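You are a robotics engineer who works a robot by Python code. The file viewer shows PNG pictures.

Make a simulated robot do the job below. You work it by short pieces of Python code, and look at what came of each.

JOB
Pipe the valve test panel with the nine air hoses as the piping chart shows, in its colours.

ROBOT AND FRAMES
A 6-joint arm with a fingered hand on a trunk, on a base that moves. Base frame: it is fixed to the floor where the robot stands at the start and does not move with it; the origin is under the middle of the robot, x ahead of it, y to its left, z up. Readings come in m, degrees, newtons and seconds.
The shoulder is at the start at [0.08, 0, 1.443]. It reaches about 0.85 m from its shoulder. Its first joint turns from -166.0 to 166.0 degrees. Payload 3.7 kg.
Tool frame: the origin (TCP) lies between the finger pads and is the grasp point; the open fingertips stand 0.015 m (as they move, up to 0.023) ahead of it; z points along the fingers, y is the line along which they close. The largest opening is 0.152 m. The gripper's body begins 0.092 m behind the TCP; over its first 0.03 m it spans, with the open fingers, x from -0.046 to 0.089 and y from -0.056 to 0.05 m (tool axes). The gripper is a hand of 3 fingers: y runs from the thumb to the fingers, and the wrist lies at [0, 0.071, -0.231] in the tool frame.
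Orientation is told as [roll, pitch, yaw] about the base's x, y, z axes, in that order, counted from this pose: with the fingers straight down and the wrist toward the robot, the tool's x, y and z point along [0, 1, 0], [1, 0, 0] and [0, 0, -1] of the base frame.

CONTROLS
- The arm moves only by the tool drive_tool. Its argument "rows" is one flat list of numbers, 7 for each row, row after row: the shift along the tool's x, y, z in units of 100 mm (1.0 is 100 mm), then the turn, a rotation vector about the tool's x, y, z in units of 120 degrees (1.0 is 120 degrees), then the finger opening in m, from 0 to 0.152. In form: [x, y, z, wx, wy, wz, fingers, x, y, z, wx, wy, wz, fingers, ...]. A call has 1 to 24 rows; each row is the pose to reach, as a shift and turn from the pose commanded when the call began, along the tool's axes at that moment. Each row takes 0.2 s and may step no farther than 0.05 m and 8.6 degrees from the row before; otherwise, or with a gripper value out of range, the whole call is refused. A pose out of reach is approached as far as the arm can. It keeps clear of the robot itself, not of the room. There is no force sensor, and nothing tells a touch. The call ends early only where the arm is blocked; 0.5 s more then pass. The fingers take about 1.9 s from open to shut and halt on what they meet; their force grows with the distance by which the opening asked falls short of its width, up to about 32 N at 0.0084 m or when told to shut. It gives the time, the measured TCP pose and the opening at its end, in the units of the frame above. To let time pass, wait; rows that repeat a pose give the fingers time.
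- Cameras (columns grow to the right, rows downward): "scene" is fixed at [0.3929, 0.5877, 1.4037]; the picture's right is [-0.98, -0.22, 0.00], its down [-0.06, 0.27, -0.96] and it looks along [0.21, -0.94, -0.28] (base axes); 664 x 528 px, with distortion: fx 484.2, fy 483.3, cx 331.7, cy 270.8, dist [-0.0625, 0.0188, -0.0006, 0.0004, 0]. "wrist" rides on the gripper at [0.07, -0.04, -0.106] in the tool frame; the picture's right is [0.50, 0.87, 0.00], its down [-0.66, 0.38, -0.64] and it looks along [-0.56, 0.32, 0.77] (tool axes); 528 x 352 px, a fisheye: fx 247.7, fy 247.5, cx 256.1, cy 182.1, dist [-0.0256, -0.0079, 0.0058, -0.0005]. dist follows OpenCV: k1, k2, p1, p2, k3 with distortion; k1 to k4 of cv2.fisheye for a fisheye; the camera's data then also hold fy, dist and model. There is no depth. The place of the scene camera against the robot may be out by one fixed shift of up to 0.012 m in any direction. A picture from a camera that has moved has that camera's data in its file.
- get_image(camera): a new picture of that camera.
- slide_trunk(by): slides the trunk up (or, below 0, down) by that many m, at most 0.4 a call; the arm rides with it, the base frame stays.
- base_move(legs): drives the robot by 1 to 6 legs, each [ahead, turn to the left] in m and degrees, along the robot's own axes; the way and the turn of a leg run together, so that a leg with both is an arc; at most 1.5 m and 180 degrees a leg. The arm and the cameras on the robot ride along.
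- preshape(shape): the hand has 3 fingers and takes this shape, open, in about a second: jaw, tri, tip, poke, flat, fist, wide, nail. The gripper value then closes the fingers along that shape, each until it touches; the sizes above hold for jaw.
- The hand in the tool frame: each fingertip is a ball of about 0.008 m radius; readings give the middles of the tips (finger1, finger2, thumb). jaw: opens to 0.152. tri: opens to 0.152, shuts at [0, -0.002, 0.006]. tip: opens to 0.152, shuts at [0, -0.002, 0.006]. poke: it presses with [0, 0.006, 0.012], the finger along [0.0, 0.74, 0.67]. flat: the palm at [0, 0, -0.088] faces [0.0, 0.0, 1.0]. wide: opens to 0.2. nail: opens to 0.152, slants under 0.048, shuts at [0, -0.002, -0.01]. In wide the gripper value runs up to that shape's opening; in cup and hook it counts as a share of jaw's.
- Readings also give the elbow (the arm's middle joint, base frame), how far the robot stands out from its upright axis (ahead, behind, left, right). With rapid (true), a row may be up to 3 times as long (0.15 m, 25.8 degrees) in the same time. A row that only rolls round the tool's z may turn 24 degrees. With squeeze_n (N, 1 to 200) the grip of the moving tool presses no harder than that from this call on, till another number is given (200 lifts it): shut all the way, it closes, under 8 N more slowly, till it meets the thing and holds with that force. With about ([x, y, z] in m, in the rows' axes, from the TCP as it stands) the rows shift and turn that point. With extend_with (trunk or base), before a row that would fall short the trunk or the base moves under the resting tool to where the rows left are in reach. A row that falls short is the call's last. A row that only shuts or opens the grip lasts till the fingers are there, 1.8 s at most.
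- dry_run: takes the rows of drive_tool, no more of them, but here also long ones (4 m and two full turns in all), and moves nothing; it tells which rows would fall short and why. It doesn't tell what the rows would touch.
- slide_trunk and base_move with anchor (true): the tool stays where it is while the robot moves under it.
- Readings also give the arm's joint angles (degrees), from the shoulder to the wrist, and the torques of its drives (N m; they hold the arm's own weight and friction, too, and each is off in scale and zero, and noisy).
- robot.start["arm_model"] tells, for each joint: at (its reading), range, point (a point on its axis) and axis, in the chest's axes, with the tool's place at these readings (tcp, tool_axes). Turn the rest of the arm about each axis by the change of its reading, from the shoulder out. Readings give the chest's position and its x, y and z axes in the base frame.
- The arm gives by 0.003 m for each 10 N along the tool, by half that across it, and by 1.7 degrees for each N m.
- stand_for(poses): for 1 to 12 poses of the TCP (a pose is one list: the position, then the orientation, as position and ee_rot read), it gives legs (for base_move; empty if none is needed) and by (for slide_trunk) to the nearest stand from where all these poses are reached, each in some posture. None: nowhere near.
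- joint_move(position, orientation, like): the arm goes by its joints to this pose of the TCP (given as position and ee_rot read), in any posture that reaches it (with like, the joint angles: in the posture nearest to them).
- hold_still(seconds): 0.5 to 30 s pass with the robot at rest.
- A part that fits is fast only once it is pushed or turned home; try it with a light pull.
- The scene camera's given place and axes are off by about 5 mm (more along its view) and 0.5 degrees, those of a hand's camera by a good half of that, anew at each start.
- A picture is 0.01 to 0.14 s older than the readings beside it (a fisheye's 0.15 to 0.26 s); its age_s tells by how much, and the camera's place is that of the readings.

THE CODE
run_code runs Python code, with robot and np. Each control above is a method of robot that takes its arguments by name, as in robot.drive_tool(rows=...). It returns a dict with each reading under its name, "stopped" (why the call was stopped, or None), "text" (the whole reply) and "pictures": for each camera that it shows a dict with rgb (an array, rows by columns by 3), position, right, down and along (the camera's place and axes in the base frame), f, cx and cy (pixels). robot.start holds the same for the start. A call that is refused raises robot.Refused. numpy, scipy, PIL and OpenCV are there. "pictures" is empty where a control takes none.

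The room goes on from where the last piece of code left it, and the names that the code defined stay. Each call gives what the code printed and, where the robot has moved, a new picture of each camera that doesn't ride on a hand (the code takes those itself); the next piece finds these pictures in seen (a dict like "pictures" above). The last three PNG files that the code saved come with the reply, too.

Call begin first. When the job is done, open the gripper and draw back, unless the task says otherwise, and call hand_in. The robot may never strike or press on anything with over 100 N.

Request:
begin()

```text
The code runs in /workdir/runs/start0.
clock: 0.0
position: [0.1027, -0.5671, 1.4108]
ee_rot: [0.0, 0.0, 0.0]
grip_width: 0.1519
shape: jaw
fingertips: [[0.073, 0.0422, 0.0049], [-0.0727, 0.0414, 0.0059], [-0.0003, -0.0838, 0.0065]]
joint angles: [80.7, 104.1, 0.0, 11.5, -44.5, -115.2, -100.5]
joint torques: [-2.0, 16.07, 0.38, 4.59, -0.52, 0.17, -0.02]
elbow: [0.1328, -0.3173, 1.5627]
trunk travel left (down, up): [-0.803, 0.037]
robot x, y, heading: [-0.0016, 0.0014, 0.1]
stands out: [0.268, 0.268, 0.304, 0.651]
chest position: [0.0008, 0.0003, 1.442]
chest axes: [[1.0, 0.0, 0.0], [0.0, 1.0, 0.0002], [0.0, -0.0002, 1.0]]
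at 0 s; pictures: scene
```

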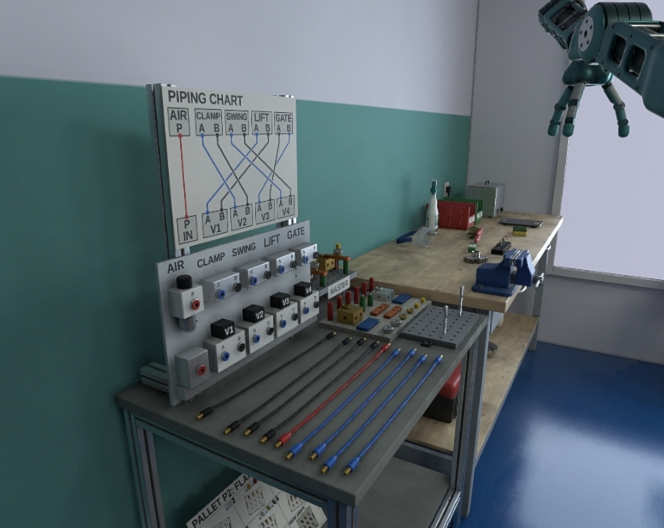

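```python
import json, os
from PIL import Image
for k,v in robot.start.items():
    if k not in('pictures','text'): print(k, v)
p=robot.start['pictures']['scene']
print({k:v for k,v in p.items() if k!='rgb'})
im=Image.fromarray(p['rgb'])
im.crop((140,70,340,270)).resize((1000,1000),Image.LANCZOS).save('a.png')
im.crop((140,210,470,490)).resize((1320,1120),Image.LANCZOS).save('b.png')
r=robot.get_image(camera='wrist')
print(r['text'])
w=r['pictures']['wrist']
print({k:v for k,v in w.items() if k!='rgb'})
Image.fromarray(w['rgb']).resize((1056,704),Image.LANCZOS).save('c.png')
```

```text
stopped None
clock 0.0
position [0.1027, -0.5671, 1.4108]
ee_rot [0.0, 0.0, 0.0]
grip_width 0.1519
shape jaw
fingertips [[0.073, 0.0422, 0.0049], [-0.0727, 0.0414, 0.0059], [-0.0003, -0.0838, 0.0065]]
joint angles [80.7, 104.1, 0.0, 11.5, -44.5, -115.2, -100.5]
joint torques [-2.0, 16.07, 0.38, 4.59, -0.52, 0.17, -0.02]
elbow [0.1328, -0.3173, 1.5627]
trunk travel left (down, up) [-0.803, 0.037]
robot x, y, heading [-0.0016, 0.0014, 0.1]
stands out [0.268, 0.268, 0.304, 0.651]
chest position [0.0008, 0.0003, 1.442]
chest axes [[1.0, 0.0, 0.0], [0.0, 1.0, 0.0002], [0.0, -0.0002, 1.0]]
arm_model {'at': [80.66, 104.11, 0.0, 11.5, -44.49, -115.17, -100.55], 'range': [[-164.0, 164.0], [-66.0, 124.0], [0.0, 0.0], [2.0, 147.0], [-164.0, 164.0], [-115.0, 55.0], [-172.0, 172.0]], 'point': [[0.08, 0.0003, 0.0983], [0.08, 0.0003, 0.0001], [0.0962, -0.0977, 0.025], [0.1324, -0.3178, 0.1173], [0.1471, -0.4073, 0.1219], [0.1732, -0.5656, 0.1989], [0.1282, -0.5656, 0.1453]], 'axis': [[0.0, -0.0002, -1.0], [-0.9867, -0.1624, 0.0001], [0.0, 0.0, 0.0], [-0.9867, -0.1624, 0.0001], [0.1464, -0.8897, 0.4325], [-0.7531, 0.1832, 0.6319], [-0.6428, -0.0002, -0.766]], 'slides': [False, False, False, False, False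, False, False], 'tcp': [0.1025, -0.5657, -0.0317], 'tool_axes': [[0.0, 1.0, -0.0003], [1.0, 0.0, 0.0], [0.0, -0.0003, -1.0]]}
{'position': array([0.3929, 0.5877, 1.4037]), 'right': array([-0.9755, -0.2198,  0.    ]), 'down': array([-0.0619,  0.2745, -0.9596]), 'along': array([ 0.2109, -0.9361, -0.2814]), 'f': 484.2, 'cx': 331.7, 'cy': 270.8, 'fy': 483.3, 'dist': array([-0.0625,  0.0188, -0.0006,  0.0004,  0.    ]), 'model': 'radial', 'age_s': 0.08}
taken
{'position': array([ 0.0611, -0.4983,  1.5172]), 'right': array([8.660e-01, 4.999e-01, 8.000e-04]), 'down': array([ 0.3822, -0.6633,  0.6435]), 'along': array([ 0.3222, -0.5569, -0.7655]), 'f': 247.7, 'cx': 256.1, 'cy': 182.1, 'fy': 247.5, 'dist': array([-0.0256, -0.0079,  0.0058, -0.0005]), 'model': 'fisheye', 'age_s': 0.253}
at 0 s; pictures: a.png, b.png, c.png
```

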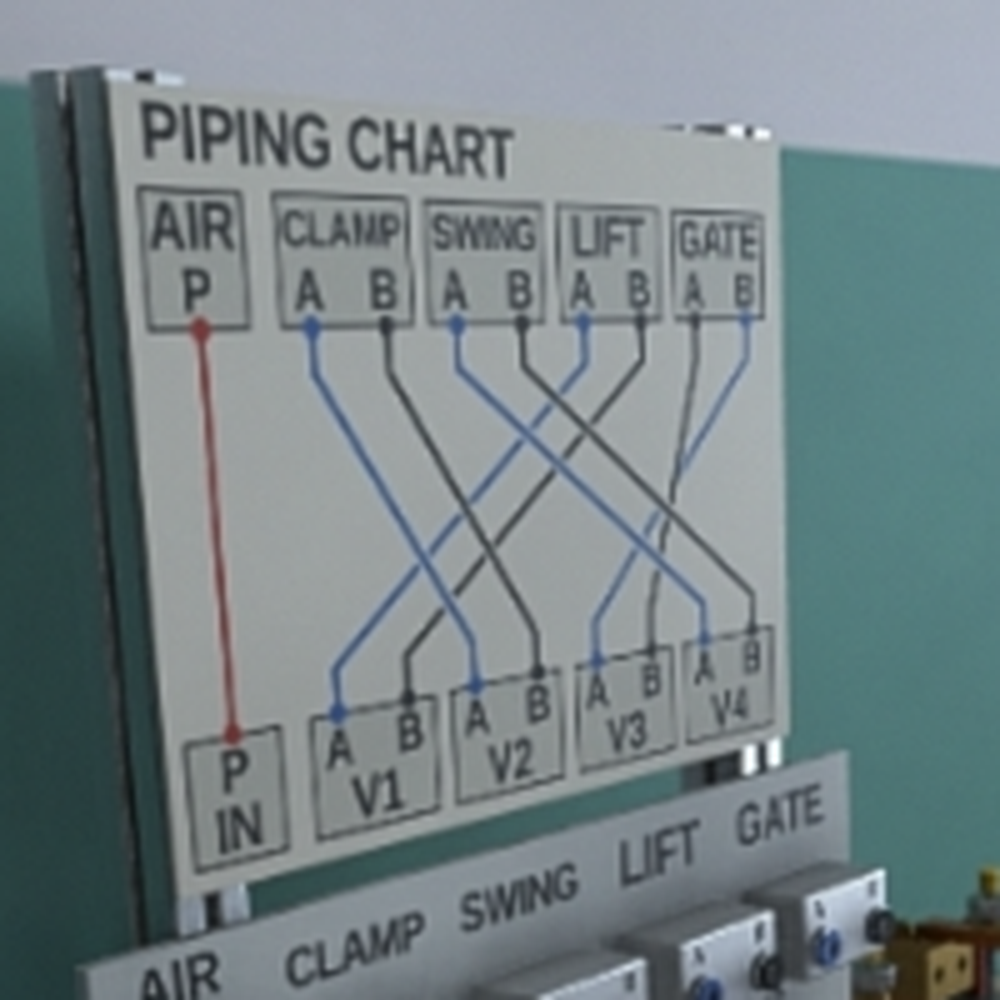

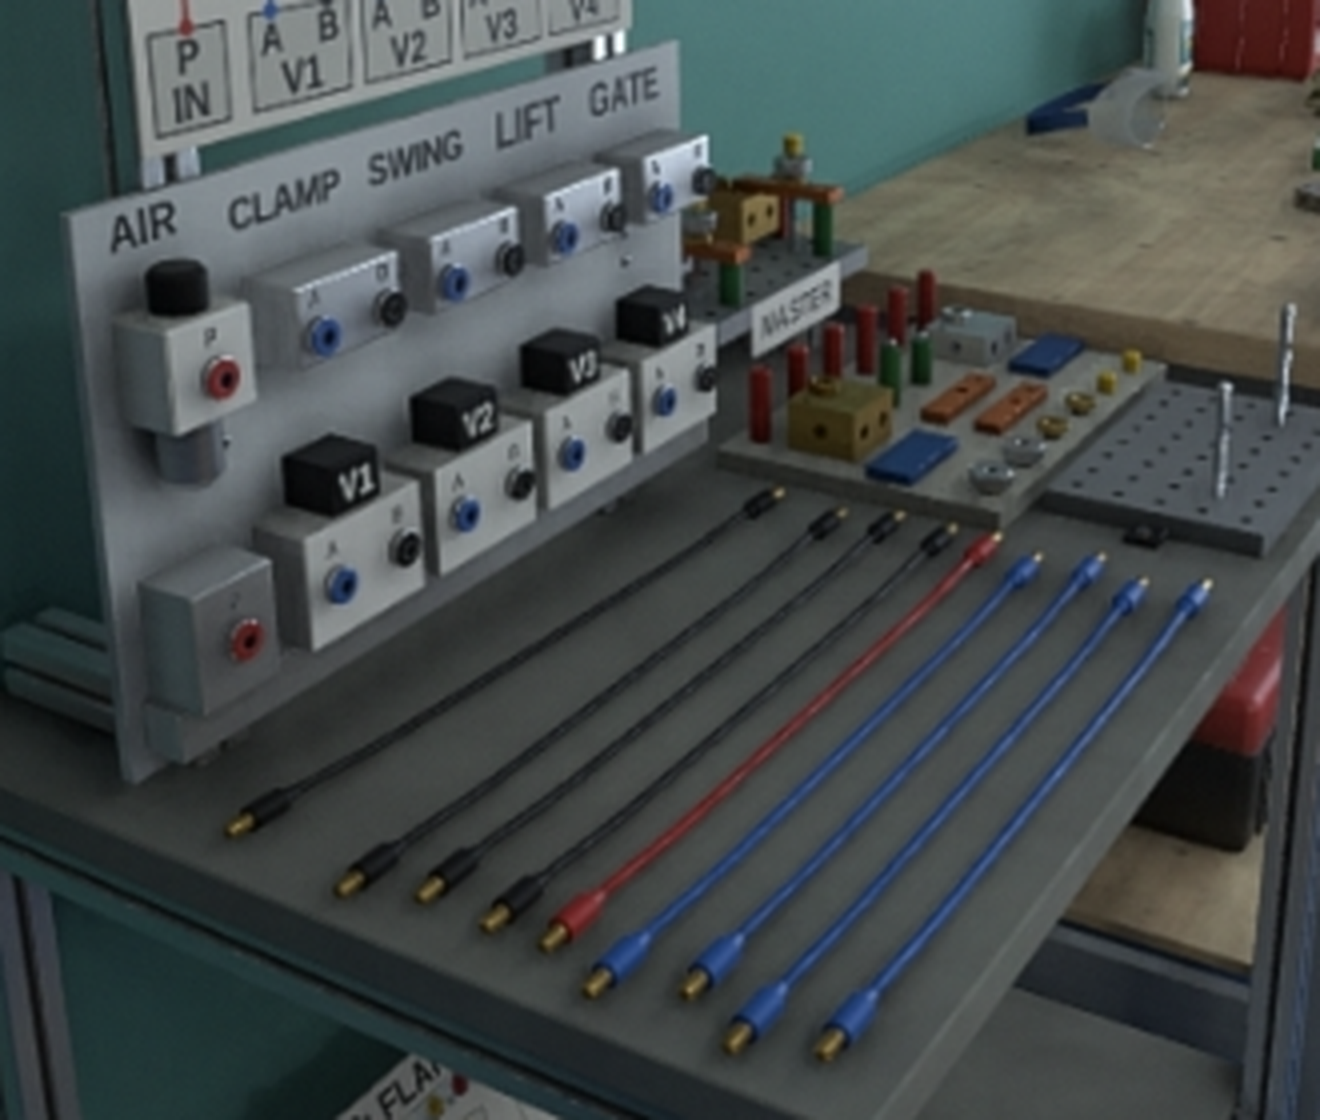

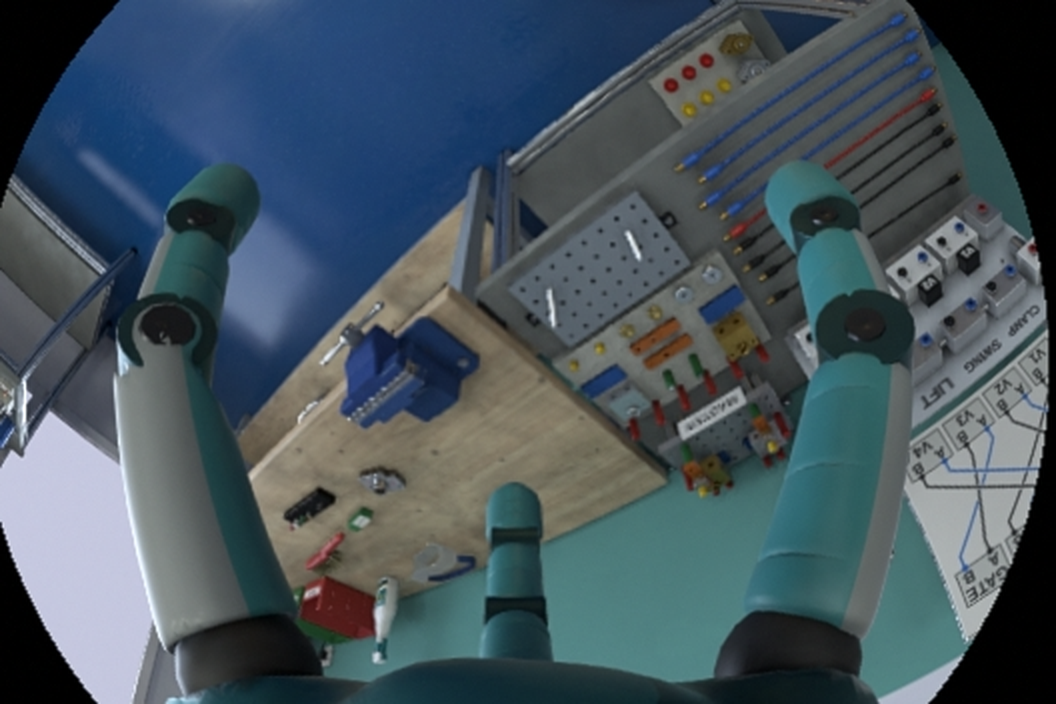

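```python
import cv2, pickle
from scipy.spatial.transform import Rotation as Rot
from scipy.optimize import least_squares
np.set_printoptions(precision=4, suppress=True, linewidth=160)
R0=np.array([[0,1,0],[1,0,0],[0,0,-1.]]).T
def rpy2R(e): return Rot.from_euler('xyz',e,degrees=True).as_matrix()@R0
def R2rpy(R): return Rot.from_matrix(R@R0.T).as_euler('xyz',degrees=True)
def camR(c): 
    M=np.array([c['right'],c['down'],c['along']],float).T
    U,S,Vt=np.linalg.svd(M); return U@Vt
def Kof(c): return np.array([[c['f'],0,c['cx']],[0,c['fy'],c['cy']],[0,0,1.]])
def proj(c,P):
    P=np.atleast_2d(np.array(P,float)); X=(P-np.array(c['position']))@camR(c)
    if c['model']=='fisheye':
        r=np.hypot(X[:,0],X[:,1]); th=np.arctan2(r,X[:,2]); k=c['dist']
        td=th*(1+k[0]*th**2+k[1]*th**4+k[2]*th**6+k[3]*th**8)
        s=td/np.maximum(r,1e-9)
        return np.c_[c['f']*X[:,0]*s+c['cx'],c['fy']*X[:,1]*s+c['cy']]
    return cv2.projectPoints(X,np.zeros(3),np.zeros(3),Kof(c),np.array(c['dist'],float))[0][:,0]
def ray(c,uv):
    uv=np.array(uv,float)
    if c['model']=='fisheye':
        x=(uv[0]-c['cx'])/c['f']; y=(uv[1]-c['cy'])/c['fy']; td=np.hypot(x,y); th=td; k=c['dist']
        for i in range(20): th=td/(1+k[0]*th**2+k[1]*th**4+k[2]*th**6+k[3]*th**8)
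        d=np.array([x/max(td,1e-9)*np.sin(th),y/max(td,1e-9)*np.sin(th),np.cos(th)])
    else:
        u=cv2.undistortPoints(uv.reshape(1,1,2),Kof(c),np.array(c['dist'],float))[0,0]; d=np.array([u[0],u[1],1]); d/=np.linalg.norm(d)
    return np.array(c['position'],float),camR(c)@d
def tri(obs):
    A=np.zeros((3,3)); b=np.zeros(3)
    for c,uv in obs:
        o,d=ray(c,uv); M=np.eye(3)-np.outer(d,d); A+=M; b+=M@o
    P=np.linalg.solve(A,b)
    return P,[float(np.round(np.linalg.norm(proj(c,P)[0]-uv),2)) for c,uv in obs]
def onplane(c,uv,ax,val):
    o,d=ray(c,uv); return o+d*(val-o[ax])/d[ax]
S0=robot.start['pictures']['scene']; W0=w
def sb(x,y): return (140+x/4-0.5,210+y/4-0.5)
def wc(x,y): return (x/2-0.5,y/2-0.5)
print('blue far',tri([(S0,sb(1207,583)),(W0,wc(677,168))]))
print('blue near',tri([(S0,sb(825,1050)),(W0,wc(908,17))]))
print('red far',tri([(S0,sb(997,537)),(W0,wc(726,238))]))
print('red near',tri([(S0,sb(548,942)),(W0,wc(938,91))]))
print('blk far',tri([(S0,sb(780,492)),(W0,wc(768,301))]))
print('blk near',tri([(S0,sb(232,830)),(W0,wc(961,175))]))
print('IN P',tri([(S0,sb(248,640)),(W0,wc(983,207))]))
print('V1 A',tri([(S0,sb(343,585)),(W0,wc(959,227))]))
print('V2 B',tri([(S0,sb(521,484)),(W0,wc(902,271))]))
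print('Clamp A',tri([(S0,sb(325,337)),(W0,wc(1033,247))]))
print('Swing A',tri([(S0,sb(455,284)),(W0,wc(1009,271))]))
```

```text
blue far (array([ 0.3626, -0.5499,  0.8556]), [1.78, 1.54])
blue near (array([ 0.516 , -0.0696,  0.858 ]), [0.85, 0.45])
red far (array([ 0.501 , -0.5918,  0.855 ]), [1.23, 1.03])
red near (array([ 0.6513, -0.1104,  0.8604]), [0.38, 0.2])
blk far (array([ 0.6573, -0.6339,  0.8537]), [1.45, 1.15])
blk near (array([ 0.833 , -0.1623,  0.8564]), [1.15, 0.6])
IN P (array([ 0.8328, -0.194 ,  0.9457]), [0.9, 0.5])
V1 A (array([ 0.8141, -0.2652,  0.9433]), [1.1, 0.66])
V2 B (array([ 0.7675, -0.4141,  0.9425]), [1.27, 0.87])
Clamp A (array([ 0.7895, -0.2117,  1.1049]), [0.55, 0.33])
Swing A (array([ 0.7532, -0.2847,  1.1133]), [1.57, 1.05])
at 0 s; pictures: none, as the robot has not moved
```

```python
import datetime,time
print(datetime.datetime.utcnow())
last=robot.start
def grip(g,n=1,**kw):
    global last
    last=robot.drive_tool(rows=[0,0,0,0,0,0,g]*n,**kw); return last
ims=[]
for sh in ['jaw','tip','nail']:
    r=robot.preshape(shape=sh)
    print(sh,r['grip_width'],r['fingertips'])
    row=[]
    for g in [0.045,0.025,0.012,0.0]:
        r=grip(g)
        print('  ',g,r['grip_width'],r['fingertips'],r['clock'],list(r['pictures'].keys()))
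        if g in(0.045,0.012,0.0): row.append(robot.get_image(camera='wrist')['pictures']['wrist']['rgb'])
    ims.append(np.hstack(row))
Image.fromarray(np.vstack(ims)).save('a.png')
print(r['text'])
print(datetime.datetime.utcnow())
```

```text
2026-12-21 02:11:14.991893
jaw 0.1519 [[0.073, 0.0422, 0.0049], [-0.0727, 0.0414, 0.0059], [-0.0003, -0.0838, 0.0065]]
   0.045 0.0445 [[0.0265, 0.0149, 0.0068], [-0.0262, 0.0148, 0.0064], [0.0006, -0.03, 0.0054]] 3.2 []
   0.025 0.0246 [[0.015, 0.0088, 0.0049], [-0.0151, 0.0087, 0.0049], [-0.0003, -0.0193, 0.0045]] 4.5 []
   0.012 0.0139 [[0.0102, 0.0055, 0.0051], [-0.0102, 0.0062, 0.005], [0.0004, -0.0132, 0.0051]] 5.7 []
   0.0 0.0 [[0.005, 0.0029, 0.0061], [-0.0054, 0.0029, 0.0072], [-0.0005, -0.0064, 0.0063]] 6.8 []
tip 0.1414 [[0.0649, 0.0375, 0.0091], [-0.0655, 0.0378, 0.0093], [-0.0004, -0.0794, 0.009]]
   0.045 0.0444 [[0.025, 0.0143, 0.0045], [-0.0252, 0.0139, 0.0053], [0.0005, -0.0303, 0.0067]] 10.3 []
   0.025 0.0232 [[0.0143, 0.0085, 0.0046], [-0.0143, 0.0071, 0.0053], [0.0004, -0.0175, 0.0053]] 11.6 []
   0.012 0.0111 [[0.0093, 0.0064, 0.0047], [-0.0104, 0.0064, 0.0045], [0.0, -0.0117, 0.0066]] 12.7 []
   0.0 0.0 [[0.0064, 0.0042, 0.0062], [-0.0062, 0.0045, 0.0058], [-0.0003, -0.008, 0.0069]] 13.6 []
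nail 0.1404 [[0.069, 0.0396, 0.008], [-0.0695, 0.0397, 0.0082], [0.0001, -0.076, 0.0089]]
   0.045 0.0463 [[0.0255, 0.0153, -0.0095], [-0.0256, 0.0148, -0.0095], [0.0001, -0.0296, -0.0084]] 17.4 []
   0.025 0.0222 [[0.0132, 0.0077, -0.0128], [-0.0137, 0.0085, -0.0134], [0.0002, -0.0171, -0.0115]] 18.8 []
   0.012 0.0113 [[0.0109, 0.0063, -0.0107], [-0.0117, 0.006, -0.011], [-0.0003, -0.0133, -0.0115]] 19.7 []
   0.0 0.0004 [[0.0058, 0.0026, -0.0105], [-0.0065, 0.0027, -0.0096], [-0.0007, -0.0061, -0.0105]] 20.8 []
clock: 20.8
position: [0.1027, -0.5671, 1.4108]
ee_rot: [0.0, 0.0, 0.0]
grip_width: 0.0004
shape: nail
fingertips: [[0.0058, 0.0026, -0.0105], [-0.0065, 0.0027, -0.0096], [-0.0007, -0.0061, -0.0105]]
joint angles: [80.7, 104.1, 0.0, 11.5, -44.5, -115.2, -100.5]
joint torques: [-1.99, 15.71, 0.26, 4.48, -0.51, 0.15, 0.02]
elbow: [0.1328, -0.3173, 1.5627]
joints allow a turn about the tool's z of: [0.0, 0.0]
trunk travel left (down, up): [-0.803, 0.037]
robot x, y, heading: [-0.0016, 0.0014, 0.1]
stands out: [0.268, 0.268, 0.304, 0.627]
chest position: [0.0008, 0.0003, 1.442]
chest axes: [[1.0, 0.0, 0.0], [0.0, 1.0, 0.0002], [0.0, -0.0002, 1.0]]
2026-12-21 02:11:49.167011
at 21 s; pictures: scene, a.png
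```

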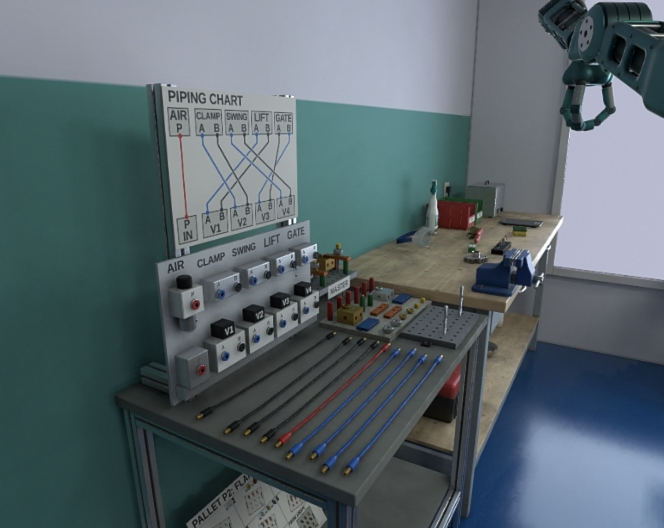

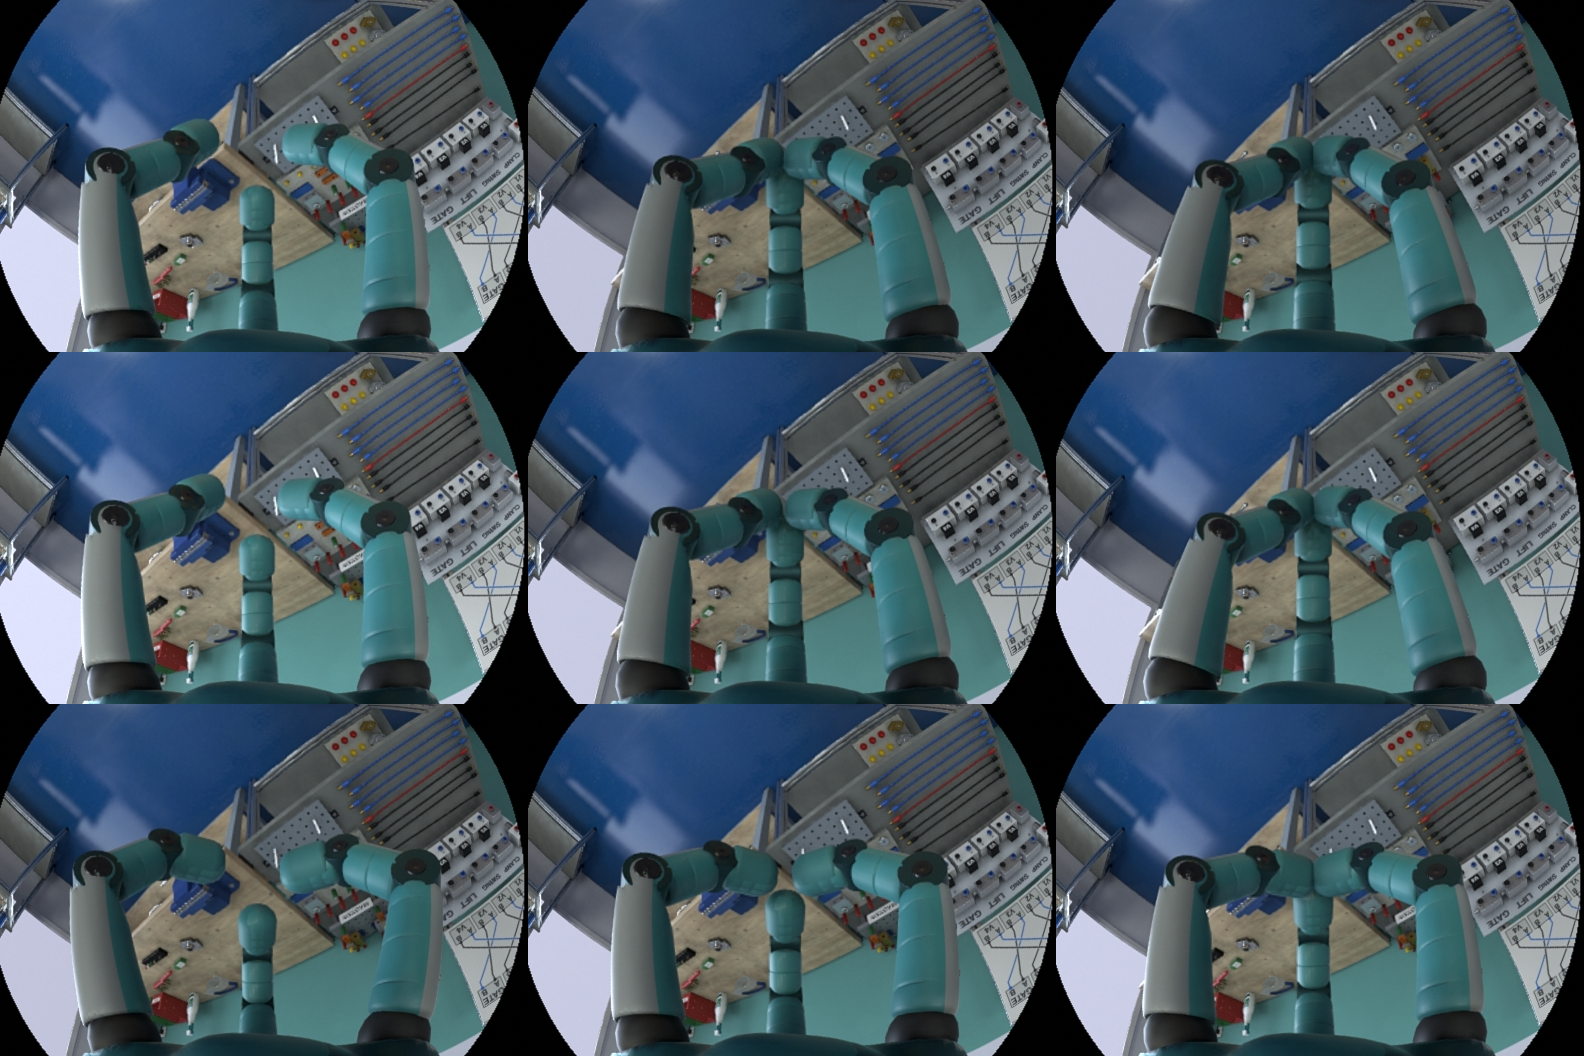

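```python
AM=robot.start['arm_model']
JI=[0,1,3,4,5,6]
qat=np.array(AM['at']); rng=np.array(AM['range']); PT=np.array(AM['point']); AX=np.array(AM['axis'])
TA=np.array(AM['tool_axes']).T; TC=np.array(AM['tcp'])
def fk(q,pts=False):
    R=np.eye(3); t=np.zeros(3); P=[]; A=[]
    for i in JI:
        P.append(R@PT[i]+t); A.append(R@AX[i])
        a=AX[i]/np.linalg.norm(AX[i]); Ri=Rot.from_rotvec(a*np.radians(q[i]-qat[i])).as_matrix()
        t=t+R@(PT[i]-Ri@PT[i]); R=R@Ri
    if pts: return R@TC+t,R@TA,np.array(P),np.array(A)
    return R@TC+t,R@TA
def chest(r=None):
    r=r or last
    return np.array(r['chest position']),np.array(r['chest axes']).T
def ik(p,R,q0,ch=None,it=60):
    cp,cR=ch or chest()
    pl=cR.T@(np.array(p)-cp); Rl=cR.T@R; q=np.array(q0,float).copy()
    for k in range(it):
        pp,RR,P,A=fk(q,True)
        e=np.r_[pl-pp,0.3*Rot.from_matrix(Rl@RR.T).as_rotvec()]
        if np.linalg.norm(e)<1e-4: break
        J=np.vstack([np.cross(A,pp-P).T,0.3*A.T])
        dq=np.degrees(J.T@np.linalg.solve(J@J.T+1e-4*np.eye(6),e))
        m=np.abs(dq).max()
        if m>20: dq*=20/m
        q[JI]+=dq; q=np.clip(q,rng[:,0],rng[:,1])
    return q,np.linalg.norm(e)
def margin(q): return min(np.min(q[JI]-rng[JI,0]),np.min(rng[JI,1]-q[JI]))
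def ikall(p,R,ch=None,n=30):
    rs=np.random.RandomState(0); out=[]
    for i in range(n):
        q0=rng[:,0]+(rng[:,1]-rng[:,0])*rs.rand(7); q0[0]=rs.uniform(-60,60)
        q,e=ik(p,R,q0,ch)
        if e<5e-4 and not any(np.abs(q-o).max()<3 for o in out): out.append(q)
    return out
print(fk(np.array(last['joint angles'])))
print(fk(np.array([0,0,0,2,0,0,0.]),True))
print(fk(np.array([0,45,0,90,0,0,0.]),True))
TH=np.radians(-17.3)
U=np.array([np.cos(TH),np.sin(TH),0]); V=np.array([-np.sin(TH),np.cos(TH),0]); Z=np.array([0,0,1.])
def T2B(u,v,z): return u*U+v*V+z*Z
def B2T(p): p=np.array(p); return np.array([p@U,p@V,p[2]])
for p,e in [([0.42,0.25,1.3],[0,0,0]),([0.42,0.25,1.3],[0,-40,0]),(T2B(0.6,-0.15,1.1),[0,0,-17]),(T2B(0.6,-0.15,1.1),[0,-30,-17])]:
    print(p,e); 
    for q in ikall(p,rpy2R(e)): print('   ',q.round(0),margin(q).round(0))
```

```text
(array([ 0.1021, -0.5657, -0.0318]), array([[ 0.0018,  1.    , -0.0001],
       [ 1.    , -0.0018, -0.0003],
       [-0.0003, -0.0001, -1.    ]]))
(array([ 0.191 , -0.    , -0.8226]), array([[ 0.    ,  0.743 ,  0.6693],
       [ 1.    ,  0.0002, -0.0003],
       [-0.0003,  0.6693, -0.743 ]]), array([[ 0.08  ,  0.0003,  0.0983],
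       [ 0.08  ,  0.0003,  0.0001],
       [ 0.115 ,  0.0002, -0.3411],
       [ 0.0829,  0.0002, -0.4261],
       [ 0.0891,  0.0001, -0.6039],
       [ 0.0916,  0.0001, -0.6739]]), array([[ 0.    , -0.0002, -1.    ],
       [ 0.0001, -1.    ,  0.0003],
       [ 0.0001, -1.    ,  0.0003],
       [ 0.035 , -0.0003, -0.9994],
       [ 0.0001, -1.    ,  0.0003],
       [ 0.0351, -0.0003, -0.9994]]))
(array([0.6463, 0.0003, 0.1675]), array([[-0.0002, -0.9962,  0.087 ],
       [ 1.    , -0.0001,  0.0001],
       [-0.0001,  0.087 ,  0.9962]]), array([[ 0.08  ,  0.0003,  0.0983],
       [ 0.08  ,  0.0003,  0.0001],
       [ 0.346 ,  0.0003, -0.2164],
       [ 0.4301,  0.0003, -0.182 ],
       [ 0.5558,  0.0003, -0.0561],
       [ 0.6053,  0.0003, -0.0066]]), array([[ 0.    , -0.0002, -1.    ],
       [ 0.0001, -1.    ,  0.0003],
       [ 0.0001, -1.    ,  0.0003],
       [ 0.7071,  0.0002,  0.7072],
       [ 0.0001, -1.    ,  0.0002],
       [ 0.707 ,  0.0002,  0.7072]]))
[0.42, 0.25, 1.3] [0, 0, 0]
[0.42, 0.25, 1.3] [0, -40, 0]
[ 0.5283 -0.3216  1.1   ] [0, 0, -17]
[ 0.5283 -0.3216  1.1   ] [0, -30, -17]
at 21 s; pictures: none, as the robot has not moved
```

```python
def toolR(head,t,top):
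    # plug axis horizontal with heading head (deg, base); hand leans back by t; 'top' = finger that lies over the plug's nose
    a=np.array([np.cos(np.radians(head)),np.sin(np.radians(head)),0]); t=np.radians(t)
    z=a*np.sin(t)-Z*np.cos(t); e=a*np.cos(t)+Z*np.sin(t); s=np.cross(z,e)
    ang={'th':-90,'f1':30,'f2':150}.get(top,top); c,sn=np.cos(np.radians(ang)),np.sin(np.radians(ang))
    x=c*e-sn*s; y=sn*e+c*s
    return np.array([x,y,z]).T
t0=time.time()
for top in ['th','f1']:
  for nm,p,h in [('pickL',T2B(0.6,0.06,0.87),-17.3+90),('pickR',T2B(0.6,-0.4,0.87),-17.3-90),('lowL',T2B(0.83,0.06,0.945),-17.3),('lowR',T2B(0.83,-0.35,0.945),-17.3),('upL',T2B(0.83,0.06,1.11),-17.3),('upR',T2B(0.83,-0.35,1.11),-17.3)]:
    for hz in [1.40,1.2]:
        s=ikall(p,toolR(h,45,top),ch=(np.array([0,0,hz]),np.eye(3)),n=10)
        print(top,nm,hz,[ (q[JI].round(0).astype(int).tolist()) for q in s])
print(time.time()-t0)
```

```text
th pickL 1.4 []
th pickL 1.2 [[36, 52, 38, 85, -109, 88]]
th pickR 1.4 []
th pickR 1.2 [[39, 59, 24, -88, -68, -84]]
th lowL 1.4 []
th lowL 1.2 [[14, 50, 59, -9, -24, -171]]
th lowR 1.4 []
th lowR 1.2 []
th upL 1.4 [[14, 49, 54, -12, -18, -168]]
th upL 1.2 []
th upR 1.4 []
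th upR 1.2 []
f1 pickL 1.4 []
f1 pickL 1.2 []
f1 pickR 1.4 []
f1 pickR 1.2 [[49, 50, 58, 2, -69, 104]]
f1 lowL 1.4 []
f1 lowL 1.2 []
f1 lowR 1.4 []
f1 lowR 1.2 []
f1 upL 1.4 []
f1 upL 1.2 []
f1 upR 1.4 []
f1 upR 1.2 []
12.33191442489624
at 21 s; pictures: none, as the robot has not moved
```

```python
_q0=np.array([0,0,0,2,0,0,0.]); _p,_R,_P,_A=fk(_q0,True)
SH=np.array([0.08,0.0003,0.0001]); WT=_R.T@(_P[4]-_p); print('wrist in tool',WT)
e1=_P[2]-SH; e2=_P[4]-_P[2]; L1=np.hypot(e1[0],e1[2]); L2=np.hypot(e2[0],e2[2])
a1=np.arctan2(e1[0],-e1[2]); a2=np.arctan2(e2[0],-e2[2])
def rot(ax,a):
    ax=np.array(ax,float); ax=ax/np.linalg.norm(ax); K=np.array([[0,-ax[2],ax[1]],[ax[2],0,-ax[0]],[-ax[1],ax[0],0]])
    return np.eye(3)+np.sin(a)*K+(1-np.cos(a))*K@K
_f=_A[3]/np.linalg.norm(_A[3]); _y=np.array([0,-1.,0]); _f[1]=0; BW=np.array([np.cross(_y,_f),_y,_f]).T
def aik(p,R,ch=None,lim=True):
    cp,cR=ch or chest()
    W=cR.T@(np.array(p)+R@WT-cp)-SH; Rl=cR.T@R
    j1=-np.arctan2(W[1],W[0]); r=np.hypot(W[0],W[1]); D=np.hypot(r,W[2])
    c=(D*D-L1*L1-L2*L2)/(2*L1*L2)
    if abs(c)>1: return []
    b=np.arccos(c); g=np.arctan2(r,-W[2])-np.arctan2(L2*np.sin(b),L1+L2*np.cos(b))
    j2=g-a1; j3=(g+b)-a2-j2
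    R3=rot([0,0,-1],j1)@rot([0,-1,0],j2+j3)
    M=BW.T@R3.T@Rl@_R.T@BW
    out=[]
    for s in(1,-1):
        j5=s*np.arccos(np.clip(M[2,2],-1,1)); j4=np.arctan2(s*M[1,2],s*M[0,2]); j6=np.arctan2(s*M[2,1],-s*M[2,0])
        q=np.degrees([j1,j2,0,j3,j4,j5,j6]); q[3]+=2
        if not lim or margin(q)>=0: out.append(q)
    return out
print(aik(last['position'],rpy2R(last['ee_rot']),lim=False))
for uv in [(357,497),(487,318),(116,395)]: print(B2T(onplane(S0,uv,2,0.85)))
def stand(u,v,hz):
    return (T2B(u,v,hz),rot([0,0,1],TH))
tasks=[('pickL',[T2B(u,0.06,0.87) for u in(0.52,0.65,0.8)],-17.3+90),('pickR',[T2B(u,-0.4,0.87) for u in(0.52,0.65,0.8)],-17.3-90),('low',[T2B(0.83,v,0.945) for v in(0.06,-0.15,-0.35)],-17.3),('up',[T2B(0.83,v,1.11) for v in(0.06,-0.15,-0.35)],-17.3)]
for top in ['th','f1','f2']:
  for nm,ps,h in tasks:
    for hz in [1.45,1.3,1.15]:
        print(top,nm,hz,[[q[JI].round(0).astype(int).tolist() for q in aik(p,toolR(h,45,top),stand(0.15,-0.15,hz))] for p in ps])
```

```text
wrist in tool [ 0.0001  0.0707 -0.2306]
[]
[0.4762 0.1206 0.85  ]
[ 0.4748 -0.749   0.85  ]
[1.0693 0.1153 0.85  ]
th pickL 1.45 [[[1, 4, 64, 85, -89, 68]], [], []]
th pickL 1.3 [[[1, -1, 104, 85, -92, 103]], [[0, 21, 74, 85, -91, 95]], []]
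th pickL 1.15 [[[1, 8, 128, 87, -94, 136]], [[0, 27, 98, 86, -93, 125]], [[0, 57, 37, 85, -91, 95]]]
th pickR 1.45 [[[7, 5, 64, -88, -81, -69]], [], []]
th pickR 1.3 [[[7, -1, 104, -83, -84, -104]], [[5, 22, 73, -85, -85, -95]], []]
th pickR 1.15 [[[7, 9, 128, -81, -89, -137]], [[5, 27, 98, -83, -89, -125]], [[4, 58, 36, -85, -87, -95]]]
th low 1.45 [[[-28, 30, 41, 68, 31, 118], [-28, 30, 41, -112, -31, -62]], [], [[27, 29, 44, -69, 29, -117], [27, 29, 44, 111, -29, 63]]]
th low 1.3 [[[-28, 26, 82, 127, 37, 49], [-28, 26, 82, -53, -37, -131]], [], [[27, 25, 84, -129, 36, -48], [27, 25, 84, 51, -36, 132]]]
th low 1.15 [[[-28, 37, 99, -35, -56, -156]], [], [[27, 36, 100, 33, -56, 157]]]
th up 1.45 [[[-28, 27, 85, 130, 38, 46], [-28, 27, 85, -50, -38, -134]], [], [[27, 26, 86, -132, 38, -44], [27, 26, 86, 48, -38, 136]]]
th up 1.3 [[[-28, 38, 100, -34, -58, -158]], [], [[27, 38, 101, 32, -58, 159]]]
th up 1.15 [[[-28, 57, 100, -29, -75, -169]], [], [[27, 57, 101, 28, -75, 170]]]
f1 pickL 1.45 [[[-12, 12, 72, 27, -113, -28]], [], []]
f1 pickL 1.3 [[], [], []]
f1 pickL 1.15 [[], [], []]
f1 pickR 1.45 [[[26, -7, 94, -3, -47, 111]], [[17, 15, 67, -11, -43, 124]], []]
f1 pickR 1.3 [[[26, -4, 124, -2, -80, 110]], [[17, 15, 100, -8, -76, 118]], [[12, 43, 52, -13, -56, 127]]]
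f1 pickR 1.15 [[], [[17, 29, 115, -8, -105, 114]], [[12, 49, 73, -11, -83, 121]]]
f1 low 1.45 [[[-18, 36, 48, 31, -57, 53]], [[8, 31, 57, 38, -75, 33]], []]
f1 low 1.3 [[[-18, 37, 79, 26, -85, 69]], [[8, 34, 85, 37, -99, 51]], [[30, 46, 61, 41, -103, 28]]]
f1 low 1.15 [[[-18, 51, 88, 27, -105, 79]], [], []]
f1 up 1.45 [[[-18, 38, 80, 26, -87, 70]], [[8, 35, 86, 37, -101, 53]], [[30, 47, 63, 42, -105, 30]]]
f1 up 1.3 [[[-18, 52, 88, 27, -107, 80]], [], []]
f1 up 1.15 [[], [], []]
f2 pickL 1.45 [[[-17, -9, 96, 10, -48, -123]], [[-11, 13, 70, -164, 46, 48], [-11, 13, 70, 16, -46, -132]], []]
f2 pickL 1.3 [[[-17, -7, 127, 8, -81, -117]], [[-11, 14, 102, 12, -78, -123]], [[-8, 41, 55, 16, -59, -132]]]
f2 pickL 1.15 [[], [[-11, 27, 118, 12, -107, -117]], [[-8, 47, 75, 14, -85, -125]]]
f2 pickR 1.45 [[[18, 14, 69, -30, -109, 23]], [], []]
f2 pickR 1.3 [[], [], []]
f2 pickR 1.15 [[], [], []]
f2 low 1.45 [[], [[-8, 31, 58, -38, -75, -33]], [[17, 35, 50, -31, -58, -52]]]
f2 low 1.3 [[[-30, 47, 59, -41, -103, -26]], [[-8, 34, 85, -37, -99, -51]], [[17, 37, 80, -26, -86, -68]]]
f2 low 1.15 [[], [], [[17, 50, 89, -27, -106, -79]]]
f2 up 1.45 [[[-30, 48, 61, -41, -105, -28]], [[-8, 35, 87, -37, -102, -53]], [[17, 38, 81, -26, -88, -69]]]
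f2 up 1.3 [[], [], [[17, 52, 89, -28, -108, -79]]]
f2 up 1.15 [[], [], []]
at 21 s; pictures: none, as the robot has not moved
```

```python
def pose(r=None):
    r=r or last
    return np.array(r['position']),rpy2R(r['ee_rot'])
def brief(r=None):
    r=r or last
    print('t',r['clock'],'stop',r['stopped'],'T',B2T(r['position']),'rpy',r['ee_rot'],'g',r['grip_width'],'q',r['joint angles'])
def pic(cam='wrist'):
    return robot.get_image(camera=cam)['pictures'][cam]
def jmove(p,R,like=None):
    global last
    s=aik(p,R)
    if like is None:
        q=np.array(last['joint angles']); like=min(s,key=lambda a:np.abs(a-q).sum())
    last=robot.joint_move(position=[float(a) for a in p],orientation=[float(a) for a in R2rpy(R)],like=[float(a) for a in like]); brief(); return last
last=robot.preshape(shape='jaw'); grip(0.016)
p=np.array([0.50,0.22,1.25])
for top in['th','f1','f2']: print(top,aik(p,toolR(0,45,top)))
R=toolR(0,45,'f1')
jmove(p,R)
print(last['text'])
s=pic('scene'); Image.fromarray(s['rgb']).resize((1328,1056),Image.LANCZOS).save('a.png')
w=pic(); Image.fromarray(w['rgb']).resize((1056,704),Image.LANCZOS).save('b.png')
```

```text
th [array([ -46.7732,   22.1277,    0.    ,  133.4561,  -47.8604,  -78.3091, -162.0975])]
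f1 []
f2 []
Traceback (most recent call last):
  File "code7", line 20, in <module>
    jmove(p,R)
    ~~~~~^^^^^
  File "code7", line 14, in jmove
    q=np.array(last['joint angles']); like=min(s,key=lambda a:np.abs(a-q).sum())
                                           ~~~^^^^^^^^^^^^^^^^^^^^^^^^^^^^^^^^^^
ValueError: min() iterable argument is empty
at 25 s; pictures: scene
```

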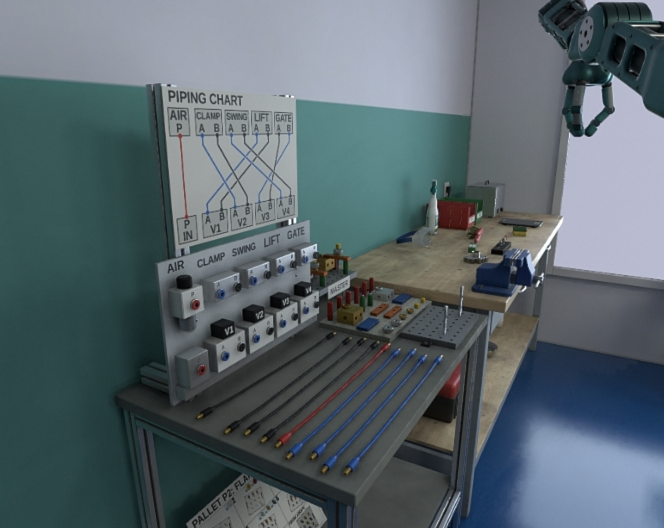

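```python
for p in [[0.50,0.22,1.25],[0.52,0.18,1.2],[0.55,0.2,1.2]]:
  for top in['th','f1','f2']:
    for h in [-13,13,30]:
      for t in [45,60,90]:
        s=aik(p,toolR(h,t,top))
        if s: print(p,top,h,t,[(q[JI].round(0).astype(int).tolist(),int(margin(q))) for q in s])
```

```text
[0.5, 0.22, 1.25] th -13 45 [([-52, 26, 124, -65, -82, -154], 18)]
[0.5, 0.22, 1.25] th -13 60 [([-55, 17, 122, -80, -68, -140], 24)]
[0.5, 0.22, 1.25] th -13 90 [([-54, 8, 106, -124, -58, -95], 40)]
[0.5, 0.22, 1.25] th 13 45 [([-39, 19, 140, -27, -76, -171], 1)]
[0.5, 0.22, 1.25] th 13 60 [([-41, 7, 139, 143, 51, 20], 4), ([-41, 7, 139, -37, -51, -160], 8)]
[0.5, 0.22, 1.25] th 13 90 [([-41, -5, 120, 51, 27, 114], 26), ([-41, -5, 120, -129, -27, -66], 26)]
[0.5, 0.22, 1.25] th 30 90 [([-25, -7, 123, -14, 15, -164], 8)]
[0.5, 0.22, 1.25] f1 -13 60 [([-41, 28, 134, -5, -114, 91], 1)]
[0.5, 0.22, 1.25] f1 -13 90 [([-49, 8, 132, -26, -72, 84], 15)]
[0.5, 0.22, 1.25] f1 13 90 [([-27, 2, 140, 21, -73, 52], 7)]
[0.5, 0.22, 1.25] f1 30 90 [([-12, 5, 136, 51, -84, 35], 10)]
[0.5, 0.22, 1.25] f2 -13 90 [([-58, 24, 107, -86, -115, -13], 0)]
[0.5, 0.22, 1.25] f2 13 90 [([-51, 10, 129, -66, -94, -27], 17)]
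[0.5, 0.22, 1.25] f2 30 90 [([-40, 3, 138, -43, -81, -39], 9)]
[0.52, 0.18, 1.2] th -13 45 [([-44, 18, 125, -60, -75, -148], 22)]
[0.52, 0.18, 1.2] th -13 60 [([-48, 10, 121, -78, -61, -131], 26)]
[0.52, 0.18, 1.2] th -13 90 [([-47, 3, 100, -129, -59, -81], 34)]
[0.52, 0.18, 1.2] th 13 45 [([-30, 10, 137, -19, -64, -170], 1)]
[0.52, 0.18, 1.2] th 13 60 [([-31, -1, 134, 149, 37, 22], 13), ([-31, -1, 134, -31, -37, -158], 13)]
[0.52, 0.18, 1.2] th 13 90 [([-31, -8, 112, 28, 30, 144], 24), ([-31, -8, 112, -152, -30, -36], 11)]
[0.52, 0.18, 1.2] th 30 45 [([-16, 10, 137, 16, -63, 172], 0)]
[0.52, 0.18, 1.2] th 30 60 [([-15, -1, 134, -154, 36, -19], 10), ([-15, -1, 134, 26, -36, 161], 11)]
[0.52, 0.18, 1.2] th 30 90 [([-15, -8, 112, -24, 29, -149], 23), ([-15, -8, 112, 156, -29, 31], 8)]
[0.52, 0.18, 1.2] f1 -13 60 [([-33, 19, 134, 2, -104, 88], 11)]
[0.52, 0.18, 1.2] f1 -13 90 [([-41, 0, 128, -19, -59, 82], 19)]
[0.52, 0.18, 1.2] f1 13 60 [([-16, 18, 135, 34, -111, 69], 4)]
[0.52, 0.18, 1.2] f1 13 90 [([-17, -4, 133, 34, -65, 39], 14)]
[0.52, 0.18, 1.2] f1 30 90 [([-2, 1, 127, 59, -82, 21], 20)]
[0.52, 0.18, 1.2] f2 -13 90 [([-52, 16, 106, -79, -109, -5], 6)]
[0.52, 0.18, 1.2] f2 13 90 [([-43, 2, 126, -60, -84, -20], 21)]
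[0.52, 0.18, 1.2] f2 30 60 [([-29, 18, 135, -36, -111, -68], 3)]
[0.52, 0.18, 1.2] f2 30 90 [([-29, -4, 132, -37, -66, -37], 14)]
[0.55, 0.2, 1.2] th -13 45 [([-43, 22, 117, -60, -73, -145], 27)]
[0.55, 0.2, 1.2] th -13 60 [([-46, 15, 113, -79, -60, -128], 33)]
[0.55, 0.2, 1.2] th -13 90 [([-46, 9, 93, -130, -59, -78], 34)]
[0.55, 0.2, 1.2] th 13 45 [([-30, 15, 129, -20, -61, -169], 3)]
[0.55, 0.2, 1.2] th 13 60 [([-31, 5, 127, 148, 36, 24], 16), ([-31, 5, 127, -32, -36, -156], 15)]
[0.55, 0.2, 1.2] th 13 90 [([-31, -2, 106, 28, 30, 144], 24), ([-31, -2, 106, -152, -30, -36], 12)]
[0.55, 0.2, 1.2] th 30 60 [([-17, 4, 128, -157, 34, -17], 7), ([-17, 4, 128, 23, -34, 163], 9)]
[0.55, 0.2, 1.2] th 30 90 [([-17, -3, 107, -21, 28, -153], 18), ([-17, -3, 107, 159, -28, 27], 4)]
[0.55, 0.2, 1.2] f1 -13 45 [([-28, 32, 120, 13, -114, 97], 1)]
[0.55, 0.2, 1.2] f1 -13 60 [([-33, 23, 126, 1, -100, 88], 15)]
[0.55, 0.2, 1.2] f1 -13 90 [([-40, 6, 121, -19, -58, 82], 25)]
[0.55, 0.2, 1.2] f1 13 60 [([-18, 22, 128, 32, -107, 68], 7)]
[0.55, 0.2, 1.2] f1 13 90 [([-19, 2, 126, 32, -63, 40], 20)]
[0.55, 0.2, 1.2] f1 30 60 [([-9, 25, 122, 50, -114, 55], 1)]
[0.55, 0.2, 1.2] f1 30 90 [([-6, 6, 121, 57, -79, 21], 26)]
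[0.55, 0.2, 1.2] f2 -13 90 [([-50, 22, 98, -78, -107, -2], 8)]
[0.55, 0.2, 1.2] f2 13 90 [([-42, 7, 119, -60, -82, -19], 28)]
[0.55, 0.2, 1.2] f2 30 60 [([-30, 22, 127, -36, -108, -66], 6)]
[0.55, 0.2, 1.2] f2 30 90 [([-30, 2, 126, -37, -66, -36], 21)]
at 25 s; pictures: none, as the robot has not moved
```

```python
p=np.array([0.55,0.2,1.2]); R=toolR(-13,60,'f1')
jmove(p,R)
print(last['text'])
s=pic('scene'); Image.fromarray(s['rgb']).resize((1328,1056),Image.LANCZOS).save('a.png')
w=pic(); Image.fromarray(w['rgb']).resize((1056,704),Image.LANCZOS).save('b.png')
```

```text
Traceback (most recent call last):
  File "code9", line 3, in <module>
    jmove(p,R)
    ~~~~~^^^^^
  File "code7", line 15, in jmove
    last=robot.joint_move(position=[float(a) for a in p],orientation=[float(a) for a in R2rpy(R)],like=[float(a) for a in like]); brief(); return last
Refused: it found no way there; nothing moved
at 25 s; pictures: scene
```

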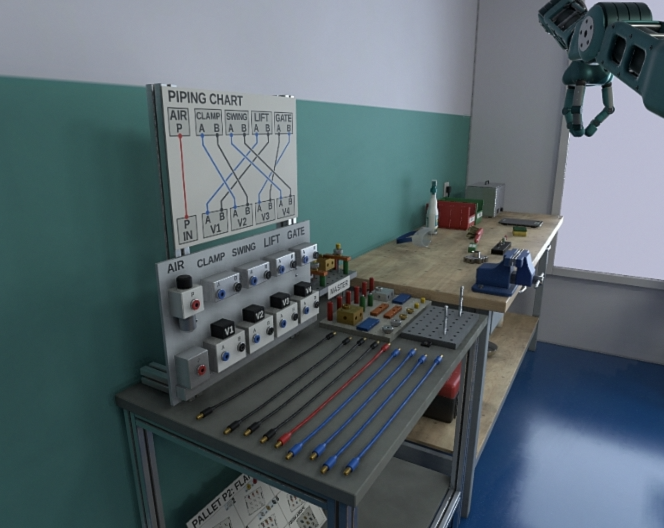

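```python
from scipy.spatial.transform import Slerp
cmd=list(pose()); G=[0.016]
def ang(Ra,Rb): return np.degrees(np.linalg.norm(Rot.from_matrix(Ra.T@Rb).as_rotvec()))
def interp(a,b,ds=0.04,da=7.5):
    n=max(1,int(np.ceil(max(np.linalg.norm(b[0]-a[0])/ds,ang(a[1],b[1])/da)-1e-9)))
    rv=Rot.from_matrix(a[1].T@b[1]).as_rotvec()
    return [(a[0]+(b[0]-a[0])*k/n,a[1]@Rot.from_rotvec(rv*k/n).as_matrix()) for k in range(1,n+1)]
def mkrows(ps,g):
    rows=[]
    for i,(p,R) in enumerate(ps):
        rows+=list(cmd[1].T@(p-cmd[0])*10)+list(np.degrees(Rot.from_matrix(cmd[1].T@R).as_rotvec())/120)+[g[i] if hasattr(g,'__len__') else g]
    return [float(a) for a in rows]
def run(ps,g=None,quiet=False,**kw):
    global last
    if g is not None: G[0]=g
    i=0
    while i<len(ps):
        ch=ps[i:i+24]
        while len(ch)>1 and ang(cmd[1],ch[-1][1])>150: ch=ch[:-1]
        i+=len(ch)
        last=robot.drive_tool(rows=mkrows(ch,G[0]),**kw)
        cmd[0],cmd[1]=np.array(ch[-1][0]),np.array(ch[-1][1])
        p,R=pose(); dp=np.linalg.norm(p-cmd[0]); dr=ang(R,cmd[1])
        if last['stopped'] or dp>0.012 or dr>5:
            print('!! stop',last['stopped'],'dp',dp,'dr',dr); print(last['text'][:600]); cmd[0],cmd[1]=p,R
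            raise RuntimeError('move fell short')
    if not quiet: brief(); print('   err mm',(B2T(p)-B2T(cmd[0]))*1000,'deg',round(dr,2))
    return last
def line(p,R=None,ds=0.04,da=7.5,g=None,**kw):
    return run(interp(cmd,(np.array(p,float),cmd[1] if R is None else R),ds,da),g,**kw)
def fkb(q,ch=None):
    cp,cR=ch or chest(); p,R=fk(q); return cp+cR@p,cR@R
def jpath(qs,ds=0.04,da=7.5):
    out=[]; prev=tuple(cmd); q0=np.array(last['joint angles'])
    for q1 in qs:
        q1=np.array(q1,float); pl=prev
        N=400
        for k in range(1,N+1):
            c=fkb(q0+(q1-q0)*k/N)
            if np.linalg.norm(c[0]-prev[0])>ds or ang(c[1],prev[1])>da: out.append(pl); prev=pl
            pl=c
        out.append(pl); prev=pl; q0=q1
    return out
def grip(g,n=1,**kw):
    global last
    G[0]=g; last=robot.drive_tool(rows=[0,0,0,0,0,0,g]*n,**kw); return last
qg=aik(np.array([0.55,0.2,1.2]),toolR(-13,60,'f1'))[0]
ps=jpath([[60,80,0,50,-30,-95,-70],[10,40,0,105,0,-90,20],qg])
print(len(ps)); print(np.array([B2T(a[0]) for a in ps[::3]]))
```

```text
37
[[ 0.3037 -0.5218  1.4005]
 [ 0.4199 -0.5374  1.3826]
 [ 0.5361 -0.5177  1.3802]
 [ 0.6192 -0.4707  1.3825]
 [ 0.6982 -0.3844  1.3785]
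 [ 0.7527 -0.2812  1.3752]
 [ 0.7787 -0.1666  1.37  ]
 [ 0.774  -0.0495  1.3604]
 [ 0.7401  0.0617  1.3451]
 [ 0.7021  0.1456  1.3183]
 [ 0.6382  0.2352  1.279 ]
 [ 0.5552  0.3072  1.2376]
 [ 0.4657  0.3545  1.2   ]]
at 25 s; pictures: none, as the robot has not moved
```

```python
ps=jpath([[65,60,0,80,-30,-100,-70],[10,25,0,125,0,-100,20],qg])
TT=np.array([B2T(a[0]) for a in ps]); print(len(ps),TT.max(0),TT.min(0))
if TT[:,0].max()<0.7:
    run(ps)
    print(last['text'])
    s=pic('scene'); Image.fromarray(s['rgb']).resize((1328,1056),Image.LANCZOS).save('a.png')
    w=pic(); Image.fromarray(w['rgb']).resize((1056,704),Image.LANCZOS).save('b.png')
```

```text
35 [0.6904 0.3545 1.3929] [ 0.2987 -0.5533  1.2   ]
t 32.7 stop None T [0.4648 0.3551 1.1993] rpy [56.4, -25.7, -87.0] g 0.0169 q [-33.3, 22.7, 0.0, 125.4, 1.2, -99.4, 88.3]
   err mm [-0.8485  0.5673 -0.7325] deg 0.11
clock: 32.7
position: [0.5494, 0.2008, 1.1993]
ee_rot: [56.4, -25.7, -87.0]
grip_width: 0.0169
shape: jaw
fingertips: [[0.0138, 0.0076, 0.0058], [-0.0148, 0.0082, 0.0067], [0.0, -0.0156, 0.0056]]
joint angles: [-33.3, 22.7, 0.0, 125.4, 1.2, -99.4, 88.3]
joint torques: [-1.33, 8.86, 0.06, 4.25, 0.01, 0.93, -0.14]
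elbow: [0.2166, 0.0868, 1.1418]
joints allow a turn about the tool's z of: [70.0, -20.0]
trunk travel left (down, up): [-0.803, 0.037]
robot x, y, heading: [-0.0016, 0.0014, 0.1]
stands out: [0.573, 0.268, 0.314, 0.304]
chest position: [0.0011, 0.0004, 1.4417]
chest axes: [[1.0, 0.0, -0.0003], [0.0, 1.0, 0.0002], [0.0003, -0.0002, 1.0]]
at 33 s; pictures: scene, a.png, b.png
```

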